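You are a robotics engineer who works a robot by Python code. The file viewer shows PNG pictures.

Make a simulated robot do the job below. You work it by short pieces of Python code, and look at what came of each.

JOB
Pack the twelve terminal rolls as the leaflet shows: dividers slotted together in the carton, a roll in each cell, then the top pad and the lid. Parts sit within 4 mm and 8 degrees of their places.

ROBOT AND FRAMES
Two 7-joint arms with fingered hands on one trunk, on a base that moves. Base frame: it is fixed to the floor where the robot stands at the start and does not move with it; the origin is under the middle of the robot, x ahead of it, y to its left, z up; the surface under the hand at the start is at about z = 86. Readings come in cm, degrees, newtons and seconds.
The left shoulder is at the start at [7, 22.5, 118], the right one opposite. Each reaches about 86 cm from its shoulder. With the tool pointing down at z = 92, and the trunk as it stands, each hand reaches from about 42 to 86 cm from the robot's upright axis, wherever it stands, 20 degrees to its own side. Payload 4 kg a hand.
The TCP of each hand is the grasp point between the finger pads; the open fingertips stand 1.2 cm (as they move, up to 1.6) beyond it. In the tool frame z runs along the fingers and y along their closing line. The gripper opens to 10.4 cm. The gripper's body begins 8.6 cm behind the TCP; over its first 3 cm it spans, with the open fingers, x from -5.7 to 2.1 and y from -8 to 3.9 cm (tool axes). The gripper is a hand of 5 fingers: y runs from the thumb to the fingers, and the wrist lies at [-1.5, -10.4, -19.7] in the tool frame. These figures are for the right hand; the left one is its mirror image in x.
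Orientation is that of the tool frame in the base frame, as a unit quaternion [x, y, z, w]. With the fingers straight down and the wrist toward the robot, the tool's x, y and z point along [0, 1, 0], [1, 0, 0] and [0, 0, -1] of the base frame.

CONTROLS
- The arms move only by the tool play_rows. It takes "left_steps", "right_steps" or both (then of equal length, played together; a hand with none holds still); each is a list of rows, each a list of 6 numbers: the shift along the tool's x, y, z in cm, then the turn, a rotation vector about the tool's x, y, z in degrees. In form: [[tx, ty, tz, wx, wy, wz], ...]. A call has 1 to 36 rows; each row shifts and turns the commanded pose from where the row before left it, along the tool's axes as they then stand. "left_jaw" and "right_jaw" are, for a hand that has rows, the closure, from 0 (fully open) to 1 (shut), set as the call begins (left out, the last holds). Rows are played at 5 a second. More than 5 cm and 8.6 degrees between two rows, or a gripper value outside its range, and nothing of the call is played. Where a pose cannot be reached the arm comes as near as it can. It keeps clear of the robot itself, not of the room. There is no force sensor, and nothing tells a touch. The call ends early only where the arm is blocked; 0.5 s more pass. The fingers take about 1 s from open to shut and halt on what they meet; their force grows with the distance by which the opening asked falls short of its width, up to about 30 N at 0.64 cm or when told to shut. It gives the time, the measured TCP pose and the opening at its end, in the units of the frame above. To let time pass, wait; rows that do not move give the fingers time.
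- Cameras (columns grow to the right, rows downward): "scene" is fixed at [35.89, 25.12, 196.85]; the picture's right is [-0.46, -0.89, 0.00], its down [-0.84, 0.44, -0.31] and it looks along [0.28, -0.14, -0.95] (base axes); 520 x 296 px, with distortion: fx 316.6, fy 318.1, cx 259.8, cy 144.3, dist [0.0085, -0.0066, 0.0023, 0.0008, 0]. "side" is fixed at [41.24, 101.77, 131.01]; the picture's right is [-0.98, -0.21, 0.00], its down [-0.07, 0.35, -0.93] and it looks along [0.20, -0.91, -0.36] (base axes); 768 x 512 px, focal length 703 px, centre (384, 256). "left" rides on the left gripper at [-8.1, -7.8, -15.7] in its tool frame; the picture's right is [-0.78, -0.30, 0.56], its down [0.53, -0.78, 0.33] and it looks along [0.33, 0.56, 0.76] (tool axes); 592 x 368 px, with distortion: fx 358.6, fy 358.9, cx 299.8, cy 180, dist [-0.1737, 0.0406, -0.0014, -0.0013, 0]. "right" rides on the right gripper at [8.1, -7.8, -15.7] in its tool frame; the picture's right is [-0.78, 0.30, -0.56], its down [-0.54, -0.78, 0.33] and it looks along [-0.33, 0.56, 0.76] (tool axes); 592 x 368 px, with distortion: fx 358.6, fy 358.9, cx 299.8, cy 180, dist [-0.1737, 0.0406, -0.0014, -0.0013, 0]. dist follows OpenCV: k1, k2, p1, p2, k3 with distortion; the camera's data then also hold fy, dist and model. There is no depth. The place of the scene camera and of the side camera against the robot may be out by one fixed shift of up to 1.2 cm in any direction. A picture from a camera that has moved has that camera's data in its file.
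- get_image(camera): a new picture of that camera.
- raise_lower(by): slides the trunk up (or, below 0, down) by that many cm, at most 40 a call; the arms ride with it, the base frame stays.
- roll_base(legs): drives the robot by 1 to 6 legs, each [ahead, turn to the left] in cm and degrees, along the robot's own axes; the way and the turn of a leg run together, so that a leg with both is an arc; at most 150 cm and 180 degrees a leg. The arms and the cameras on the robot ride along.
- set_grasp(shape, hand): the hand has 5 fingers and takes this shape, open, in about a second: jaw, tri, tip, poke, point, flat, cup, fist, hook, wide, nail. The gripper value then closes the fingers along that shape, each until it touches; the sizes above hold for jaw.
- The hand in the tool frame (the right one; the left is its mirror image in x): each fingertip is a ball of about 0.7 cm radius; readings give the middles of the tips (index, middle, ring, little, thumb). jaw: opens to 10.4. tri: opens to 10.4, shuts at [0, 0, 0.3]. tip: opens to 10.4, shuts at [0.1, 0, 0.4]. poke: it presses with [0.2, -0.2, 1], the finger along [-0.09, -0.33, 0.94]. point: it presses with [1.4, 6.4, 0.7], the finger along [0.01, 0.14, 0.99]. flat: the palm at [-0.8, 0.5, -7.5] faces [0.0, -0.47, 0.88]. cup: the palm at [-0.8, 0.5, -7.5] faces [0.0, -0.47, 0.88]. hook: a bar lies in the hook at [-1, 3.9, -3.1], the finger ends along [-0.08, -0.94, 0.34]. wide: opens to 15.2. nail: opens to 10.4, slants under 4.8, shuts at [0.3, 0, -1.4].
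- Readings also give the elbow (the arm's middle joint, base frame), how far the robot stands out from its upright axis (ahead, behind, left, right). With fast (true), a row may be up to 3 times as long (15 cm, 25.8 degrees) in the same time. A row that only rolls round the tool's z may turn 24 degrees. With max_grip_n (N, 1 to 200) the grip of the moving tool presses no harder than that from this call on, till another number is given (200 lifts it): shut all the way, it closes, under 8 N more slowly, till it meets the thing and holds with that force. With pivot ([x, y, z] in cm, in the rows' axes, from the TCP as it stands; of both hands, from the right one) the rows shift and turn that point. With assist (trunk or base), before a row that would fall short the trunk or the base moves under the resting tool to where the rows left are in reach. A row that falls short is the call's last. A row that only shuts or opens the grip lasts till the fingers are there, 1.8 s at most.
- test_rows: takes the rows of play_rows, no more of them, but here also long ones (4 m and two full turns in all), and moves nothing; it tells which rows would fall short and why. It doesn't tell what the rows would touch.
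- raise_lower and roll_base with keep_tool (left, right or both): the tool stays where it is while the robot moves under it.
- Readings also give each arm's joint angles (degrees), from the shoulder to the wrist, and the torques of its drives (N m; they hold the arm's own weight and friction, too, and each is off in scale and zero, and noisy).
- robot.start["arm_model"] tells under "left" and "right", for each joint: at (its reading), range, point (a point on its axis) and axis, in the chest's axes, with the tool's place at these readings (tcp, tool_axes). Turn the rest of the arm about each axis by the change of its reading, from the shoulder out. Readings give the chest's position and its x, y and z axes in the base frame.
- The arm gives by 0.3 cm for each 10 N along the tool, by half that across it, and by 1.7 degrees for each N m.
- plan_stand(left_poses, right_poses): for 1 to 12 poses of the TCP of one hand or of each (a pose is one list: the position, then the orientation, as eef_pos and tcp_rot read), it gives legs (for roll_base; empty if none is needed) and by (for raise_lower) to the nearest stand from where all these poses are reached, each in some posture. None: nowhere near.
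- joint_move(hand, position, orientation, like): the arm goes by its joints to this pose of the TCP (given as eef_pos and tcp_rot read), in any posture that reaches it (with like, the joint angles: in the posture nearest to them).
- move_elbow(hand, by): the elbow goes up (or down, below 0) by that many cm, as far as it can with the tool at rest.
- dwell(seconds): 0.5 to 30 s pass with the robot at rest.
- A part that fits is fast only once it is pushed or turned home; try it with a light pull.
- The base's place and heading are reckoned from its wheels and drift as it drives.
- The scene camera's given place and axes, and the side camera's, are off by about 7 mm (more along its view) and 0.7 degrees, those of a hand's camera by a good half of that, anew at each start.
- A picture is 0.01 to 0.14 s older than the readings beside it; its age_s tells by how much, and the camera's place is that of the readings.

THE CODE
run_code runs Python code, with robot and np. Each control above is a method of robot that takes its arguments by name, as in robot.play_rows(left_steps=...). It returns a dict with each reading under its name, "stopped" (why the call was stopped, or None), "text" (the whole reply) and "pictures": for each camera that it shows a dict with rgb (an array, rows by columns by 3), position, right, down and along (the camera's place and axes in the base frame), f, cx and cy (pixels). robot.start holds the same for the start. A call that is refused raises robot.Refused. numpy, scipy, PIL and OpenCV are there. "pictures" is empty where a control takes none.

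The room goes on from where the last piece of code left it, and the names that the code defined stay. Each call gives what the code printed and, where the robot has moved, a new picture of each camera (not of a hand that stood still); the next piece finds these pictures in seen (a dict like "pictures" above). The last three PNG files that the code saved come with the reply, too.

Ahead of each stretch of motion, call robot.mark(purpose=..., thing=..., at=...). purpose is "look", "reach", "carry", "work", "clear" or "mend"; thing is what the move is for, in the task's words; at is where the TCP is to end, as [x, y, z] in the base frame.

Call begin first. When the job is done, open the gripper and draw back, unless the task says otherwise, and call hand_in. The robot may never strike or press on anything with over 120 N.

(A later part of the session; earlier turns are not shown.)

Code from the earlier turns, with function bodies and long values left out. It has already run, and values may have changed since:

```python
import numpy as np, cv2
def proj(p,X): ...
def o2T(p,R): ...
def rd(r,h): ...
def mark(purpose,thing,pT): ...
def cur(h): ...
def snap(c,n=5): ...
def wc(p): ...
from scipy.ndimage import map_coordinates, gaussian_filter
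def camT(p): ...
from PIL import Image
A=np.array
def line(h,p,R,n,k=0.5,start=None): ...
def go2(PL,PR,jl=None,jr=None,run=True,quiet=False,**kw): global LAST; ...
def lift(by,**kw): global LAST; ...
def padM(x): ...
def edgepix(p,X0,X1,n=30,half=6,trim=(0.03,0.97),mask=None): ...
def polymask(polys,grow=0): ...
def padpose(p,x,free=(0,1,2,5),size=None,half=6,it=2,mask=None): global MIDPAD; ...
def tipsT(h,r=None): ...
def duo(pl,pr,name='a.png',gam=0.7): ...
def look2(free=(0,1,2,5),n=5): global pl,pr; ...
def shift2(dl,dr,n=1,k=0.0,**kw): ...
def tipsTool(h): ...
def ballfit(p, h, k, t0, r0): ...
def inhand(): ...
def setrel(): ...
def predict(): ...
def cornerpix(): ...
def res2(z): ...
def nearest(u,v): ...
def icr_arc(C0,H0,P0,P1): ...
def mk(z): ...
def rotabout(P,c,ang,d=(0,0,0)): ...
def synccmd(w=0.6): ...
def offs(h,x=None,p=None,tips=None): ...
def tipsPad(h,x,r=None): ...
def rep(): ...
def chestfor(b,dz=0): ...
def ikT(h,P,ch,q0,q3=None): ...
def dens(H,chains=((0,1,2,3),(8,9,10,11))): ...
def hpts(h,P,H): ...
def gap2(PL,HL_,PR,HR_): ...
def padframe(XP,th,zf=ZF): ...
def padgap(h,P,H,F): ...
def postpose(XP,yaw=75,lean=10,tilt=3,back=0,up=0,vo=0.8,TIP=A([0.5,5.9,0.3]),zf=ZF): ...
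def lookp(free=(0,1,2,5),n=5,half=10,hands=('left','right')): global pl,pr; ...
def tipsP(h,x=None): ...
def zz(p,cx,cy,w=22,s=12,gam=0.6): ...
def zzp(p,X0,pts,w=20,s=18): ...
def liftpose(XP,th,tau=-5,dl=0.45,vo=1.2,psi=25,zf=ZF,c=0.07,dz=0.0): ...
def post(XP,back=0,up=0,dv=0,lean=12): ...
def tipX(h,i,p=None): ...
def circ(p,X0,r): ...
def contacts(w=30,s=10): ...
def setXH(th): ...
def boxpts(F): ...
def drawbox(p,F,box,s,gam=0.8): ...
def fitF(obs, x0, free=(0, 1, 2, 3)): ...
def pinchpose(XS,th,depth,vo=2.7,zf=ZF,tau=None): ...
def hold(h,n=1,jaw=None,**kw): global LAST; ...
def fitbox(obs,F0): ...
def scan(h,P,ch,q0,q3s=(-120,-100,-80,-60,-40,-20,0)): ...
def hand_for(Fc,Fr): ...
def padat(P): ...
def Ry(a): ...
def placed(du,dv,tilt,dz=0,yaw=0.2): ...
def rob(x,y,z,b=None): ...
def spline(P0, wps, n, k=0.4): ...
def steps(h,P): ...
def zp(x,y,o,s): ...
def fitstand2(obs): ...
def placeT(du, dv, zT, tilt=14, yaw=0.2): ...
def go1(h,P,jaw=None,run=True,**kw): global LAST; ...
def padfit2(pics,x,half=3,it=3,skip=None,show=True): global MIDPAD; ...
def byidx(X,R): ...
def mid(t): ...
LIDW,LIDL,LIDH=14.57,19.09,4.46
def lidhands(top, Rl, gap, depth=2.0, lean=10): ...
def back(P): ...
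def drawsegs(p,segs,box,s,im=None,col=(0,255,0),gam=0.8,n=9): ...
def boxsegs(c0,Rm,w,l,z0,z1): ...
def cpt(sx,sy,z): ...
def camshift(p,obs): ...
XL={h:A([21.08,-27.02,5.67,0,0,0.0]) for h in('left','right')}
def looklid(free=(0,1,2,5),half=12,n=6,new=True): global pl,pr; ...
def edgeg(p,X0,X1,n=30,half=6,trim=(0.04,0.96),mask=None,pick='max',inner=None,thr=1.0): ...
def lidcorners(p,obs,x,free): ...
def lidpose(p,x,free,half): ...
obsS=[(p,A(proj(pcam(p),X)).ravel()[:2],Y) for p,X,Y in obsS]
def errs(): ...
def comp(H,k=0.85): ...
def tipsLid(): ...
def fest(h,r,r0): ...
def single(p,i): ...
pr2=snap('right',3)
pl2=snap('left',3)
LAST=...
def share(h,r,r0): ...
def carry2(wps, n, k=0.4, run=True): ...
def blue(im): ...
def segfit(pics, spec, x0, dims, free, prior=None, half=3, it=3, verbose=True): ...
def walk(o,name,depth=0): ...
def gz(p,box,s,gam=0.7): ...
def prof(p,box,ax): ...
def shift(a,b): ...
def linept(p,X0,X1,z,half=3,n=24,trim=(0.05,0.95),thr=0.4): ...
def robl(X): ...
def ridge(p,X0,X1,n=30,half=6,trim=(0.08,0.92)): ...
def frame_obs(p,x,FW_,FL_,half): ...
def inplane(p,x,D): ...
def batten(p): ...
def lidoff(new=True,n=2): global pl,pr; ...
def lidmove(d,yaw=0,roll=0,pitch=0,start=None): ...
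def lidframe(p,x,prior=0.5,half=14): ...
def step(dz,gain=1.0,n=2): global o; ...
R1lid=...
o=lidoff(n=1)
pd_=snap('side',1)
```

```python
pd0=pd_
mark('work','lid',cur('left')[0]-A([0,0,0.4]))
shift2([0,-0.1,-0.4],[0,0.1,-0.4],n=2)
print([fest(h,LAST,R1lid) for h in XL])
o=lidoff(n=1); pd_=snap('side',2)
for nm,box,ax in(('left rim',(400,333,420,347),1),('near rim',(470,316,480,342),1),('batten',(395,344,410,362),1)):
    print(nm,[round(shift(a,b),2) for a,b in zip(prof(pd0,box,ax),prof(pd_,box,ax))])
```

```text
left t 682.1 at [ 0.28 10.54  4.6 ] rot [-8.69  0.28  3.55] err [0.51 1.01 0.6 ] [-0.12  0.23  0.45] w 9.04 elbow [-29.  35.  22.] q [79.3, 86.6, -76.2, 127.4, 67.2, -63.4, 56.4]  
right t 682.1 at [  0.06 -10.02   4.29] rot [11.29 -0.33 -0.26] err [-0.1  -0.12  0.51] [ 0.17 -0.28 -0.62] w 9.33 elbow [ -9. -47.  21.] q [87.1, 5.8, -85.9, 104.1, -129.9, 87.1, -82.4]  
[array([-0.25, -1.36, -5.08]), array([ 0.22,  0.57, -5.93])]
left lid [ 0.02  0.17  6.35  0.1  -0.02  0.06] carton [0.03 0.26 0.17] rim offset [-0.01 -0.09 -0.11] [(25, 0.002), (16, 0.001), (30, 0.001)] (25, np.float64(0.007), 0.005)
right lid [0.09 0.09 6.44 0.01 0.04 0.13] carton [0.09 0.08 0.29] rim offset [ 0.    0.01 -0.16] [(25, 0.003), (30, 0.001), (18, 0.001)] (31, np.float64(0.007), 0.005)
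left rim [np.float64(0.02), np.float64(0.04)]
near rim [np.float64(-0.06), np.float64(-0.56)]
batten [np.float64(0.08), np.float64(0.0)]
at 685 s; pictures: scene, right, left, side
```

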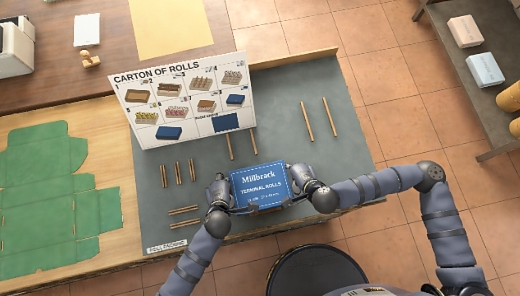

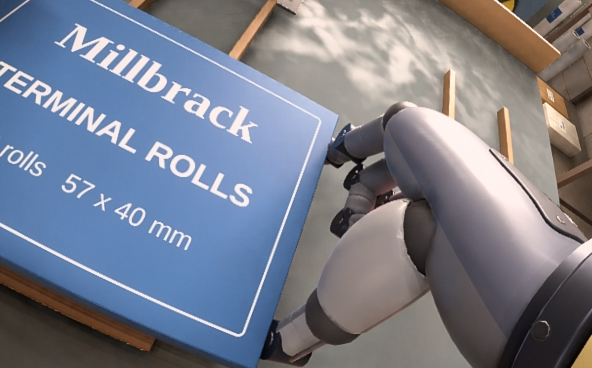

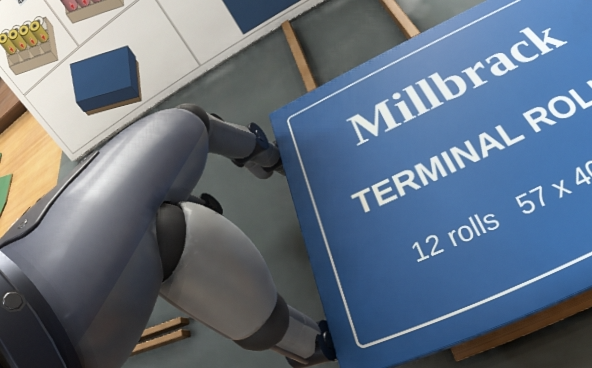

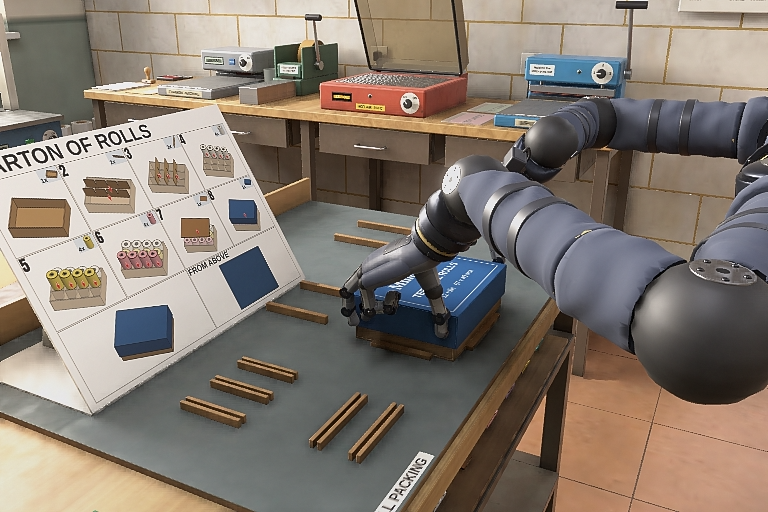

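```python
import inspect
for h in ['left','right']:
    print(h, cur(h))
print({k:(v if not isinstance(v,(dict,)) else '...') for k,v in LAST.items() if k not in ('text','pictures')})
```

```text
left (array([-0.23,  9.52,  4.  ]), array([[-0.05,  1.  ,  0.01],
       [ 0.99,  0.05, -0.15],
       [-0.15, -0.  , -0.99]]))
right (array([ 0.17, -9.9 ,  3.78]), array([[-0.01,  1.  , -0.  ],
       [ 0.98,  0.01,  0.19],
       [ 0.19,  0.  , -0.98]]))
{'stopped': None, 't': 682.1, 'left_eef_pos': [60.09, 21.87, 91.55], 'left_tcp_rot': [0.783, 0.617, -0.061, 0.045], 'left_gripper_width': 9.04, 'left_shape': 'tri', 'left_fingertips': [[-0.84, 5.02, 0.49], [0.93, 5.95, 0.34], [2.55, -0.64, -5.61], [3.6, -0.75, -6.14], [0.0, -5.59, 0.16]], 'left_joint angles': [79.3, 86.6, -76.2, 127.4, 67.2, -63.4, 56.4], 'left_joint torques': [4.29, -3.99, 3.1, 3.62, 1.32, 1.32, 0.12], 'left_elbow': [34.54, 54.84, 108.96], 'right_eef_pos': [53.84, 2.29, 91.24], 'right_tcp_rot': [0.802, 0.59, 0.081, -0.056], 'right_gripper_width': 9.33, 'right_shape': 'nail', 'right_fingertips': [[0.01, 6.02, 0.08], [-0.84, -0.39, -4.79], [-2.52, -0.69, -5.43], [-3.61, -0.8, -6.1], [-0.06, -5.63, 0.07]], 'right_joint angles': [87.1, 5.8, -85.9, 104.1, -129.9, 87.1, -82.4], 'right_joint torques': [11.56, -4.33, 6.16, 1.21, -0.43, -2.34, 0.06], 'right_elbow': [33.31, -29.6, 108.01], "left joints allow a turn about the tool's z of": [210.0, -120.0], "right joints allow a turn about the tool's z of": [110.0, -70.0], 'trunk travel left (down, up)': [-59.0, 35.0], 'robot x, y, heading': [4.86, 7.56, -20.9], 'stands out': [54.7, 27.0, 62.1, 30.8], 'chest position': [4.51, 7.25, 109.4], 'chest axes': [[0.9335, -0.3587, 0.001], [0.3587, 0.9335, 0.0002], [-0.001, 0.0001, 1.0]]}
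at 685 s; pictures: none, as the robot has not moved
```

```python
(a,Ra),(b,Rb_)=cur('left'),cur('right')
def rel(p,R,s,end):
    # slow outward start, then up and away
    P=[(p+A([0,s*0.5,0.1]),R),(p+A([0,s*1.2,0.28]),R),(p+A([0,s*2.0,0.5]),R),(p+A([0,s*2.9,0.9]),R)]
    q=P[-1][0]; e=A(end,float); c1=q+A([0,s*2.2,1.6]); c2=e+A([0.6,-s*1.0,-3.0])
    for t in [0.17,0.35,0.53,0.69,0.82,0.92,0.98,1.0]:
        P.append(((1-t)**3*q+3*(1-t)**2*t*c1+3*(1-t)*t*t*c2+t**3*e,R))
    return P
PL=rel(a,Ra,1,(-1.5,19,19)); PR=rel(b,Rb_,-1,(-2,-20,19))
print([np.round(p[0],1).tolist() for p in PL])
ok=go2(PL,PR,run=False)
print(ok)
if ok:
    mark('clear','lid',PR[-1][0])
    r=go2(PL,PR)
    print(r['stopped'])
```

```text
[[-0.2, 10.0, 4.1], [-0.2, 10.7, 4.3], [-0.2, 11.5, 4.5], [-0.2, 12.4, 4.9], [-0.3, 13.6, 6.3], [-0.4, 15.0, 8.9], [-0.7, 16.4, 12.0], [-0.9, 17.5, 14.8], [-1.2, 18.2, 16.8], [-1.4, 18.7, 18.2], [-1.5, 18.9, 18.8], [-1.5, 19.0, 19.0]]
12 rows; gap 4.2 every row is in reach
left fingertips at the last pose, as now bent (base frame): [[66.4, 28.7, 105.7], [67.5, 30.1, 105.5], [61.8, 34.2, 111.2], [62.0, 35.3, 111.6], [56.3, 32.1, 105.9]]
right fingertips at the last pose, as now bent (base frame): [[54.6, -8.1, 106.0], [47.9, -7.9, 110.6], [47.1, -9.6, 111.0], [46.7, -10.7, 111.3], [43.4, -4.9, 105.9]]
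True
left t 690.0 at [-0.98 19.64 19.09] rot [-8.82  0.6   2.62] err [0.52 0.64 0.09] [-0.27  0.55 -0.47] w 9.8 elbow [-31.  35.  24.] q [90.3, 90.3, -59.6, 112.2, 90.5, -82.7, 32.3]  
right t 690.0 at [ -2.2  -19.91  19.11] rot [11.31  0.01  0.51] err [-0.2   0.09  0.11] [0.19 0.06 0.15] w 10.01 elbow [-12. -56.  28.] q [99.0, 20.7, -69.5, 113.6, -109.9, 96.8, -91.6]  
None
at 690 s; pictures: scene, right, left, side
```

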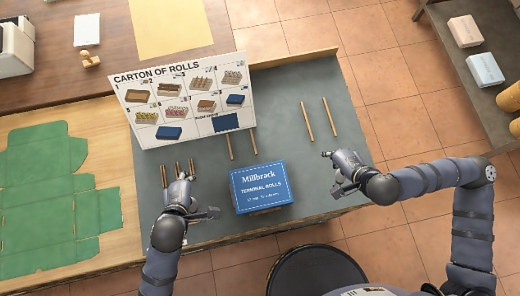

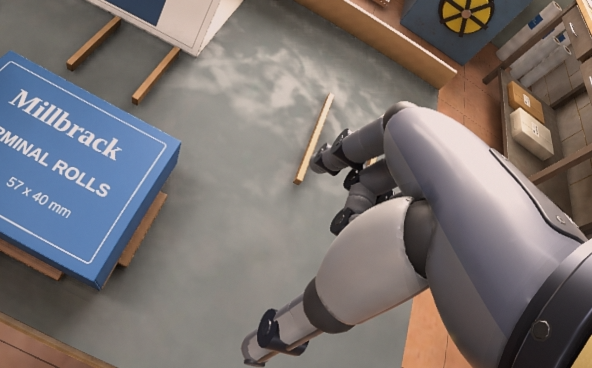

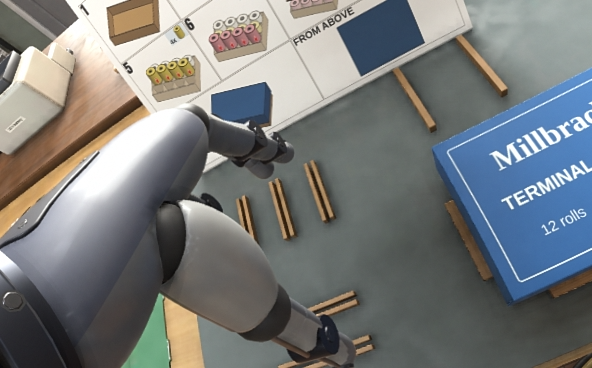

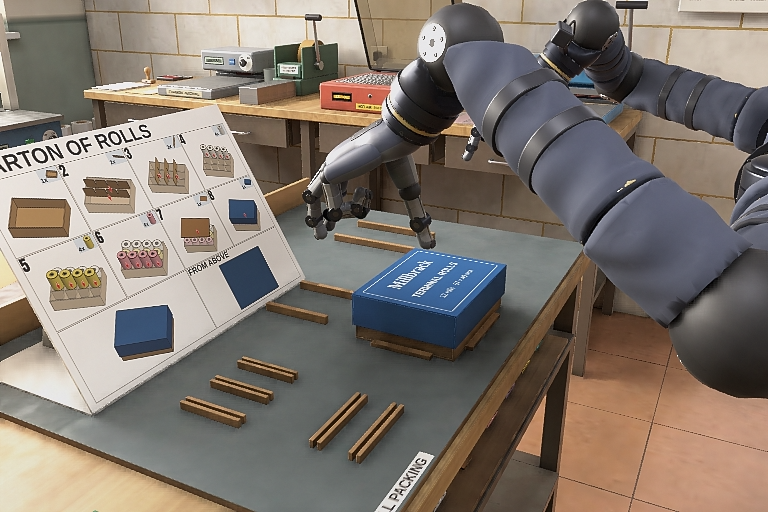

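```python
from PIL import Image
ps=snap('side',6); pc=snap('scene',6)
Image.fromarray(gz(ps,(335,235,525,375),6)).save('fin_side.png')
Image.fromarray(gz(pc,(215,145,310,228),10)).save('fin_scene.png')
Image.fromarray(gz(ps,(0,95,320,420),3.4,1.0)).save('fin_leaf.png')
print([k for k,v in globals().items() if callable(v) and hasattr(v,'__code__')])
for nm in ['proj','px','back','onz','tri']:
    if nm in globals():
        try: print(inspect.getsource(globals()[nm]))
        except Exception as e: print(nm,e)
```

```text
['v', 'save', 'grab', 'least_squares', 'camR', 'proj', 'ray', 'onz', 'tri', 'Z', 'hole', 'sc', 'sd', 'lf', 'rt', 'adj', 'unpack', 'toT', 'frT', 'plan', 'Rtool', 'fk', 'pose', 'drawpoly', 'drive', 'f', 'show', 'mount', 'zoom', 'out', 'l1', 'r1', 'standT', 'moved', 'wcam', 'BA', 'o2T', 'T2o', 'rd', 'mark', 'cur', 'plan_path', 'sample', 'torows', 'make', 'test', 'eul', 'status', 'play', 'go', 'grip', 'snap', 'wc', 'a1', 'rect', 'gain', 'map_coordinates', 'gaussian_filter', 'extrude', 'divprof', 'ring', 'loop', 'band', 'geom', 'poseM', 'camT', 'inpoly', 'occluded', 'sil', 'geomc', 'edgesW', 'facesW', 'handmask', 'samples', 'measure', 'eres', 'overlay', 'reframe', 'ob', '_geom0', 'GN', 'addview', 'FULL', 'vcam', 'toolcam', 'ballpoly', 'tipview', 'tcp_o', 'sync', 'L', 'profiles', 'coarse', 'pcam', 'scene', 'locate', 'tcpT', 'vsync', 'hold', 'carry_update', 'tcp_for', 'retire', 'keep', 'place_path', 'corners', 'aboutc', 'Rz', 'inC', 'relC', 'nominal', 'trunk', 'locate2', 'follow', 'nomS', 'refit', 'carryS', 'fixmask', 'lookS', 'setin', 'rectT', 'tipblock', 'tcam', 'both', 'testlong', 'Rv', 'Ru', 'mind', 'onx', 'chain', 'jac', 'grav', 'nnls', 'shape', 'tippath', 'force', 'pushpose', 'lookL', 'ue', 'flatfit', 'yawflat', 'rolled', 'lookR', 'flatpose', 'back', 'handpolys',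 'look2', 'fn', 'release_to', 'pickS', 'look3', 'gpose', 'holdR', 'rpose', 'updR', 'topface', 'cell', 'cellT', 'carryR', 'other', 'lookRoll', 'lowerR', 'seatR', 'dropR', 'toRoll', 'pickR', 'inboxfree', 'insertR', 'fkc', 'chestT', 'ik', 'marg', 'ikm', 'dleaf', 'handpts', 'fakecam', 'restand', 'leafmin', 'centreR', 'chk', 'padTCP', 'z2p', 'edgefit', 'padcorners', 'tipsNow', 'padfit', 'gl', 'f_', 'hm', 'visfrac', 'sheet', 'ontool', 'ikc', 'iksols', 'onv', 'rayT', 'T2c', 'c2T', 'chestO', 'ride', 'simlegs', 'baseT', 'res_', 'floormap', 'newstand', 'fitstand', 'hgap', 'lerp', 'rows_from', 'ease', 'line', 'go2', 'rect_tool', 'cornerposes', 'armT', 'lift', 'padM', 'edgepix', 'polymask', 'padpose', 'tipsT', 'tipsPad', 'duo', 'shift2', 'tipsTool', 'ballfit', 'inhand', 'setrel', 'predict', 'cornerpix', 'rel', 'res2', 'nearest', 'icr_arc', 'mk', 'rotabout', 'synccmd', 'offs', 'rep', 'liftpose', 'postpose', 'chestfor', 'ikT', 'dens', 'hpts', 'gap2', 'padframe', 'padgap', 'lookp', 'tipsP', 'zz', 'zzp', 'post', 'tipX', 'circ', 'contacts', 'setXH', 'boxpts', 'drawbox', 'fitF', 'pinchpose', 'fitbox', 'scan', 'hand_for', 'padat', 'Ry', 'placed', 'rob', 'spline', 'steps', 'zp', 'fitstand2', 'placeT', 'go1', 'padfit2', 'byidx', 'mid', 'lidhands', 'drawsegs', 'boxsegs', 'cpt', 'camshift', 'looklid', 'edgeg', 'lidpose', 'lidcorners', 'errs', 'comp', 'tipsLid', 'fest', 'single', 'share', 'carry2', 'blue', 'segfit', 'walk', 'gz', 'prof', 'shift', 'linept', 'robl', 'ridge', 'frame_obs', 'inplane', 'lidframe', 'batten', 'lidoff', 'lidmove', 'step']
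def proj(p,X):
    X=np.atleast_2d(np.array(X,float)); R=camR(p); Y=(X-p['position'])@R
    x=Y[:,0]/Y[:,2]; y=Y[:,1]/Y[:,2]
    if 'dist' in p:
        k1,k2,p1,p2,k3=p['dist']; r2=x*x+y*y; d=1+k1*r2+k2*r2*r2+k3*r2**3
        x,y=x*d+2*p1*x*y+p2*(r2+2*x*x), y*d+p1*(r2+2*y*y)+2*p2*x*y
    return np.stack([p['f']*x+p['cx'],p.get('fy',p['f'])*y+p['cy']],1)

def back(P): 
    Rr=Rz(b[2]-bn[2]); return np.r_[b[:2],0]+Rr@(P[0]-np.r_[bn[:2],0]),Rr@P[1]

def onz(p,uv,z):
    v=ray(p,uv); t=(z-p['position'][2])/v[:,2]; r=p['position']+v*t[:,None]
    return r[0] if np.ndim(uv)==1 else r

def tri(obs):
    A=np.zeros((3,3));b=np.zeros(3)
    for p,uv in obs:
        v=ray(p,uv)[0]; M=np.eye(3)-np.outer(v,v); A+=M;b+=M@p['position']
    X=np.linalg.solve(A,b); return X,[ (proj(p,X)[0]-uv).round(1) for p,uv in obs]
at 695 s; pictures: fin_side.png, fin_scene.png, fin_leaf.png
```

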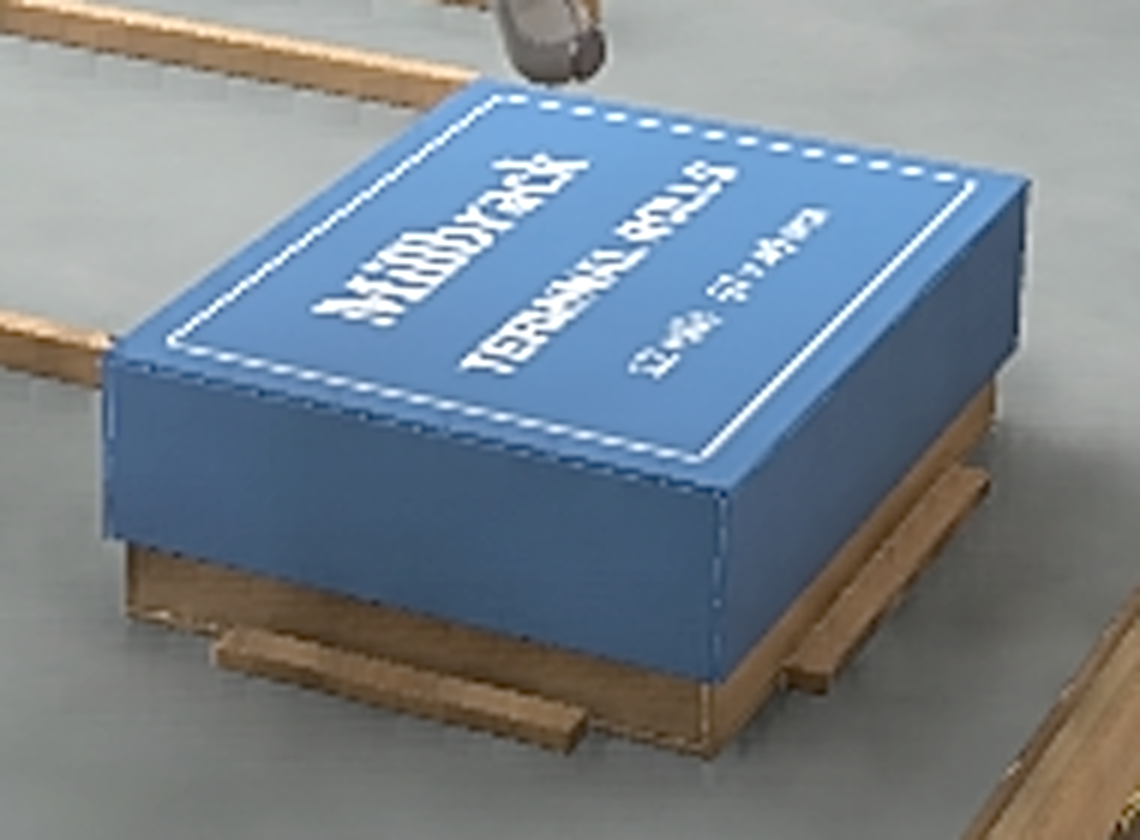

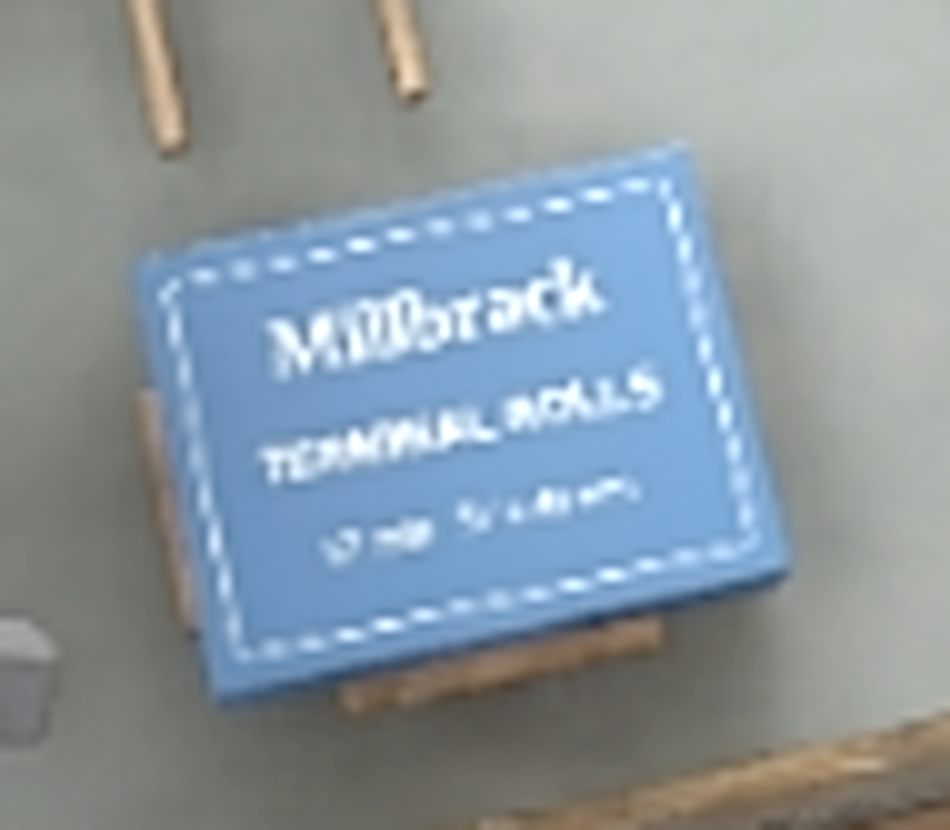

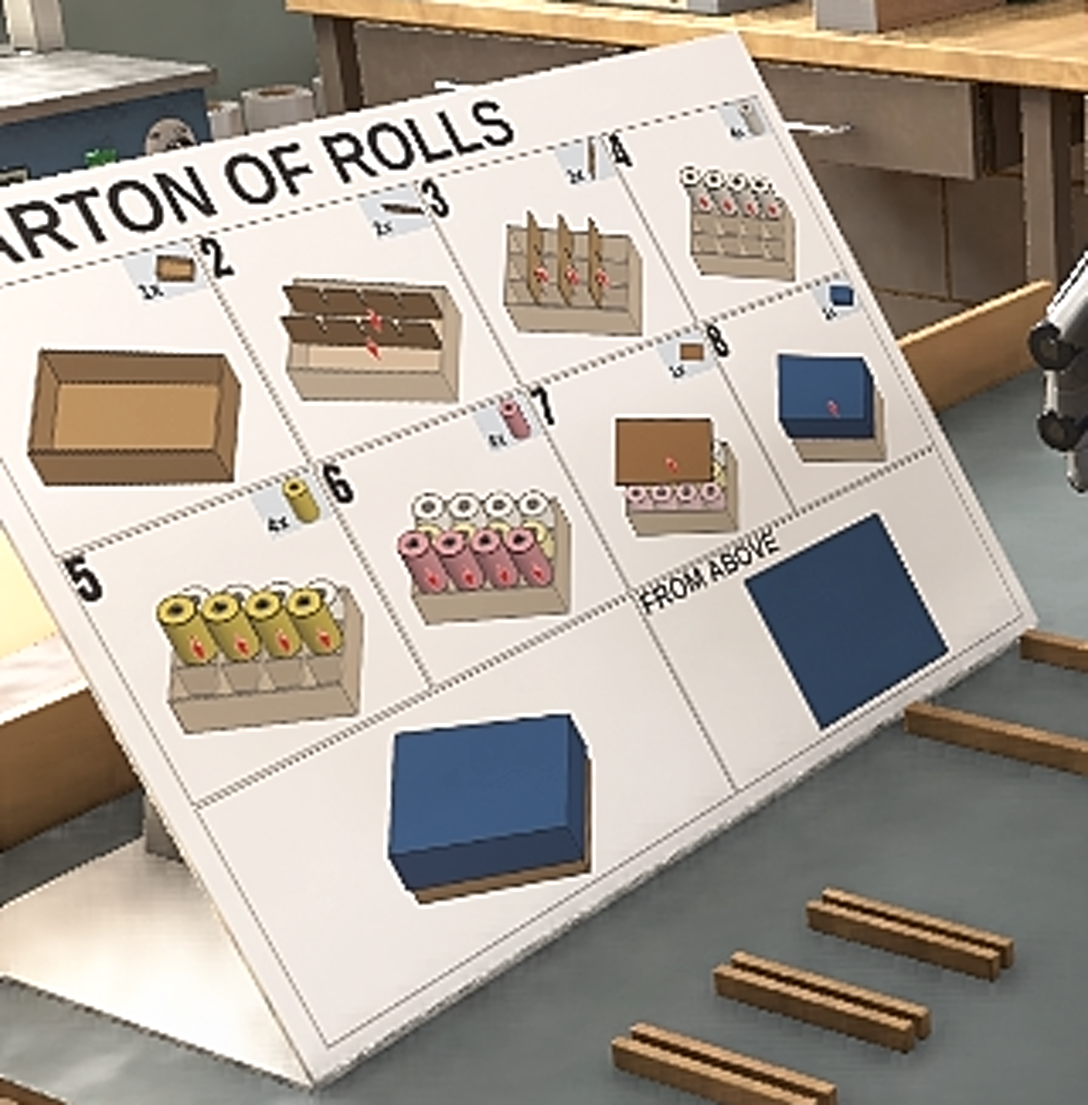

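```python
# side pictures kept from before the release
c=camT(wc(ps))
def lowedge(p,sx0,sy0,sx1,sy1):
    im=p['rgb'].astype(float); bl=im[...,2]-im[...,0]; out_=[]
    for t in np.linspace(0.08,0.92,22):
        zs=np.linspace(1.1,3.0,77)
        X=A([cpt(sx0+(sx1-sx0)*t,sy0+(sy1-sy0)*t,z) for z in zs]); uv=proj(c,X)
        g=map_coordinates(bl,[uv[:,1],uv[:,0]],order=1); m=(g[:8].mean()+g[-8:].mean())/2
        i=np.where((g[:-1]<m)&(g[1:]>=m))[0]
        out_.append(zs[i[0]] if len(i) and g[-8:].mean()-g[:8].mean()>25 else np.nan)
    return A(out_)
for nm,e in(('left wall',(1,1,-1,1)),('front wall',(-1,1,-1,-1))):
    a1_,a0_=lowedge(ps,*e),lowedge(pd_,*e)
    print(nm,'after',np.round([np.nanmean(a1_[:7]),np.nanmean(a1_[7:15]),np.nanmean(a1_[15:])],2),'change vs pressed',np.round(np.nanmedian(a1_-a0_),3),np.isfinite(a1_-a0_).sum())
Image.fromarray(np.hstack([gz(pd_,(335,235,525,375),4),gz(ps,(335,235,525,375),4)])).save('fin_cmp.png')
```

```text
left wall after [1.75 1.72 1.7 ] change vs pressed 0.025 22
front wall after [1.59 1.54 1.48] change vs pressed 0.087 22
at 695 s; pictures: fin_cmp.png
```

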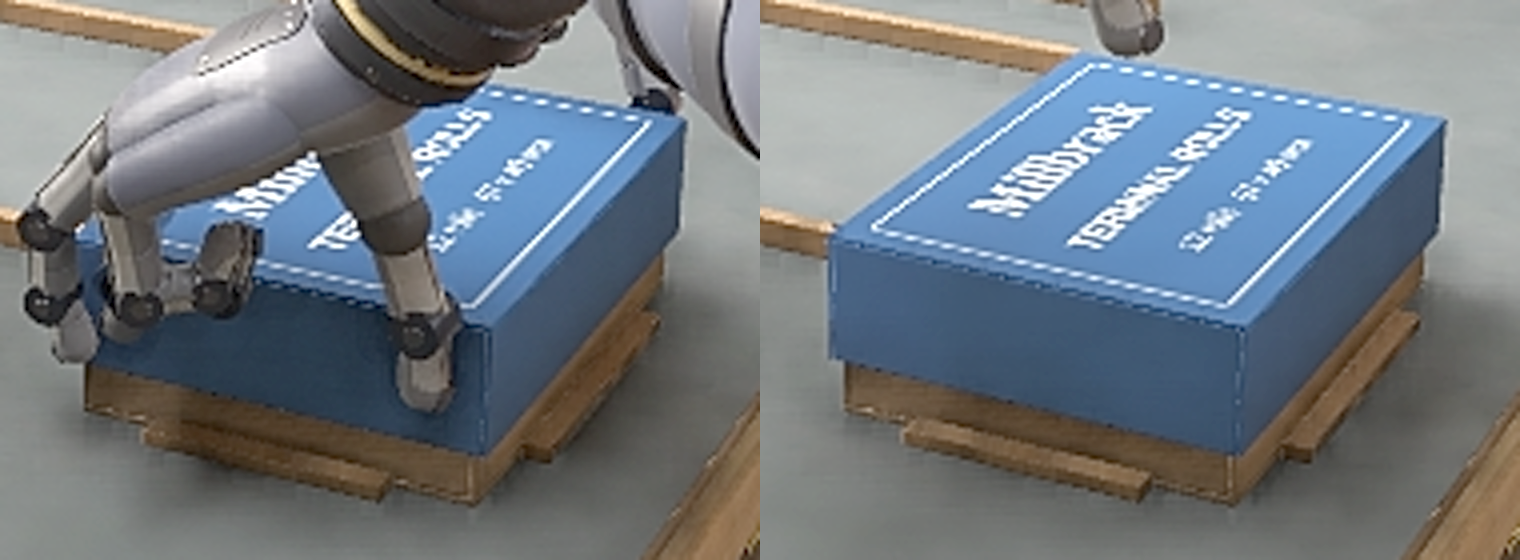

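Request:
hand_in()

```text
Handed in.
```

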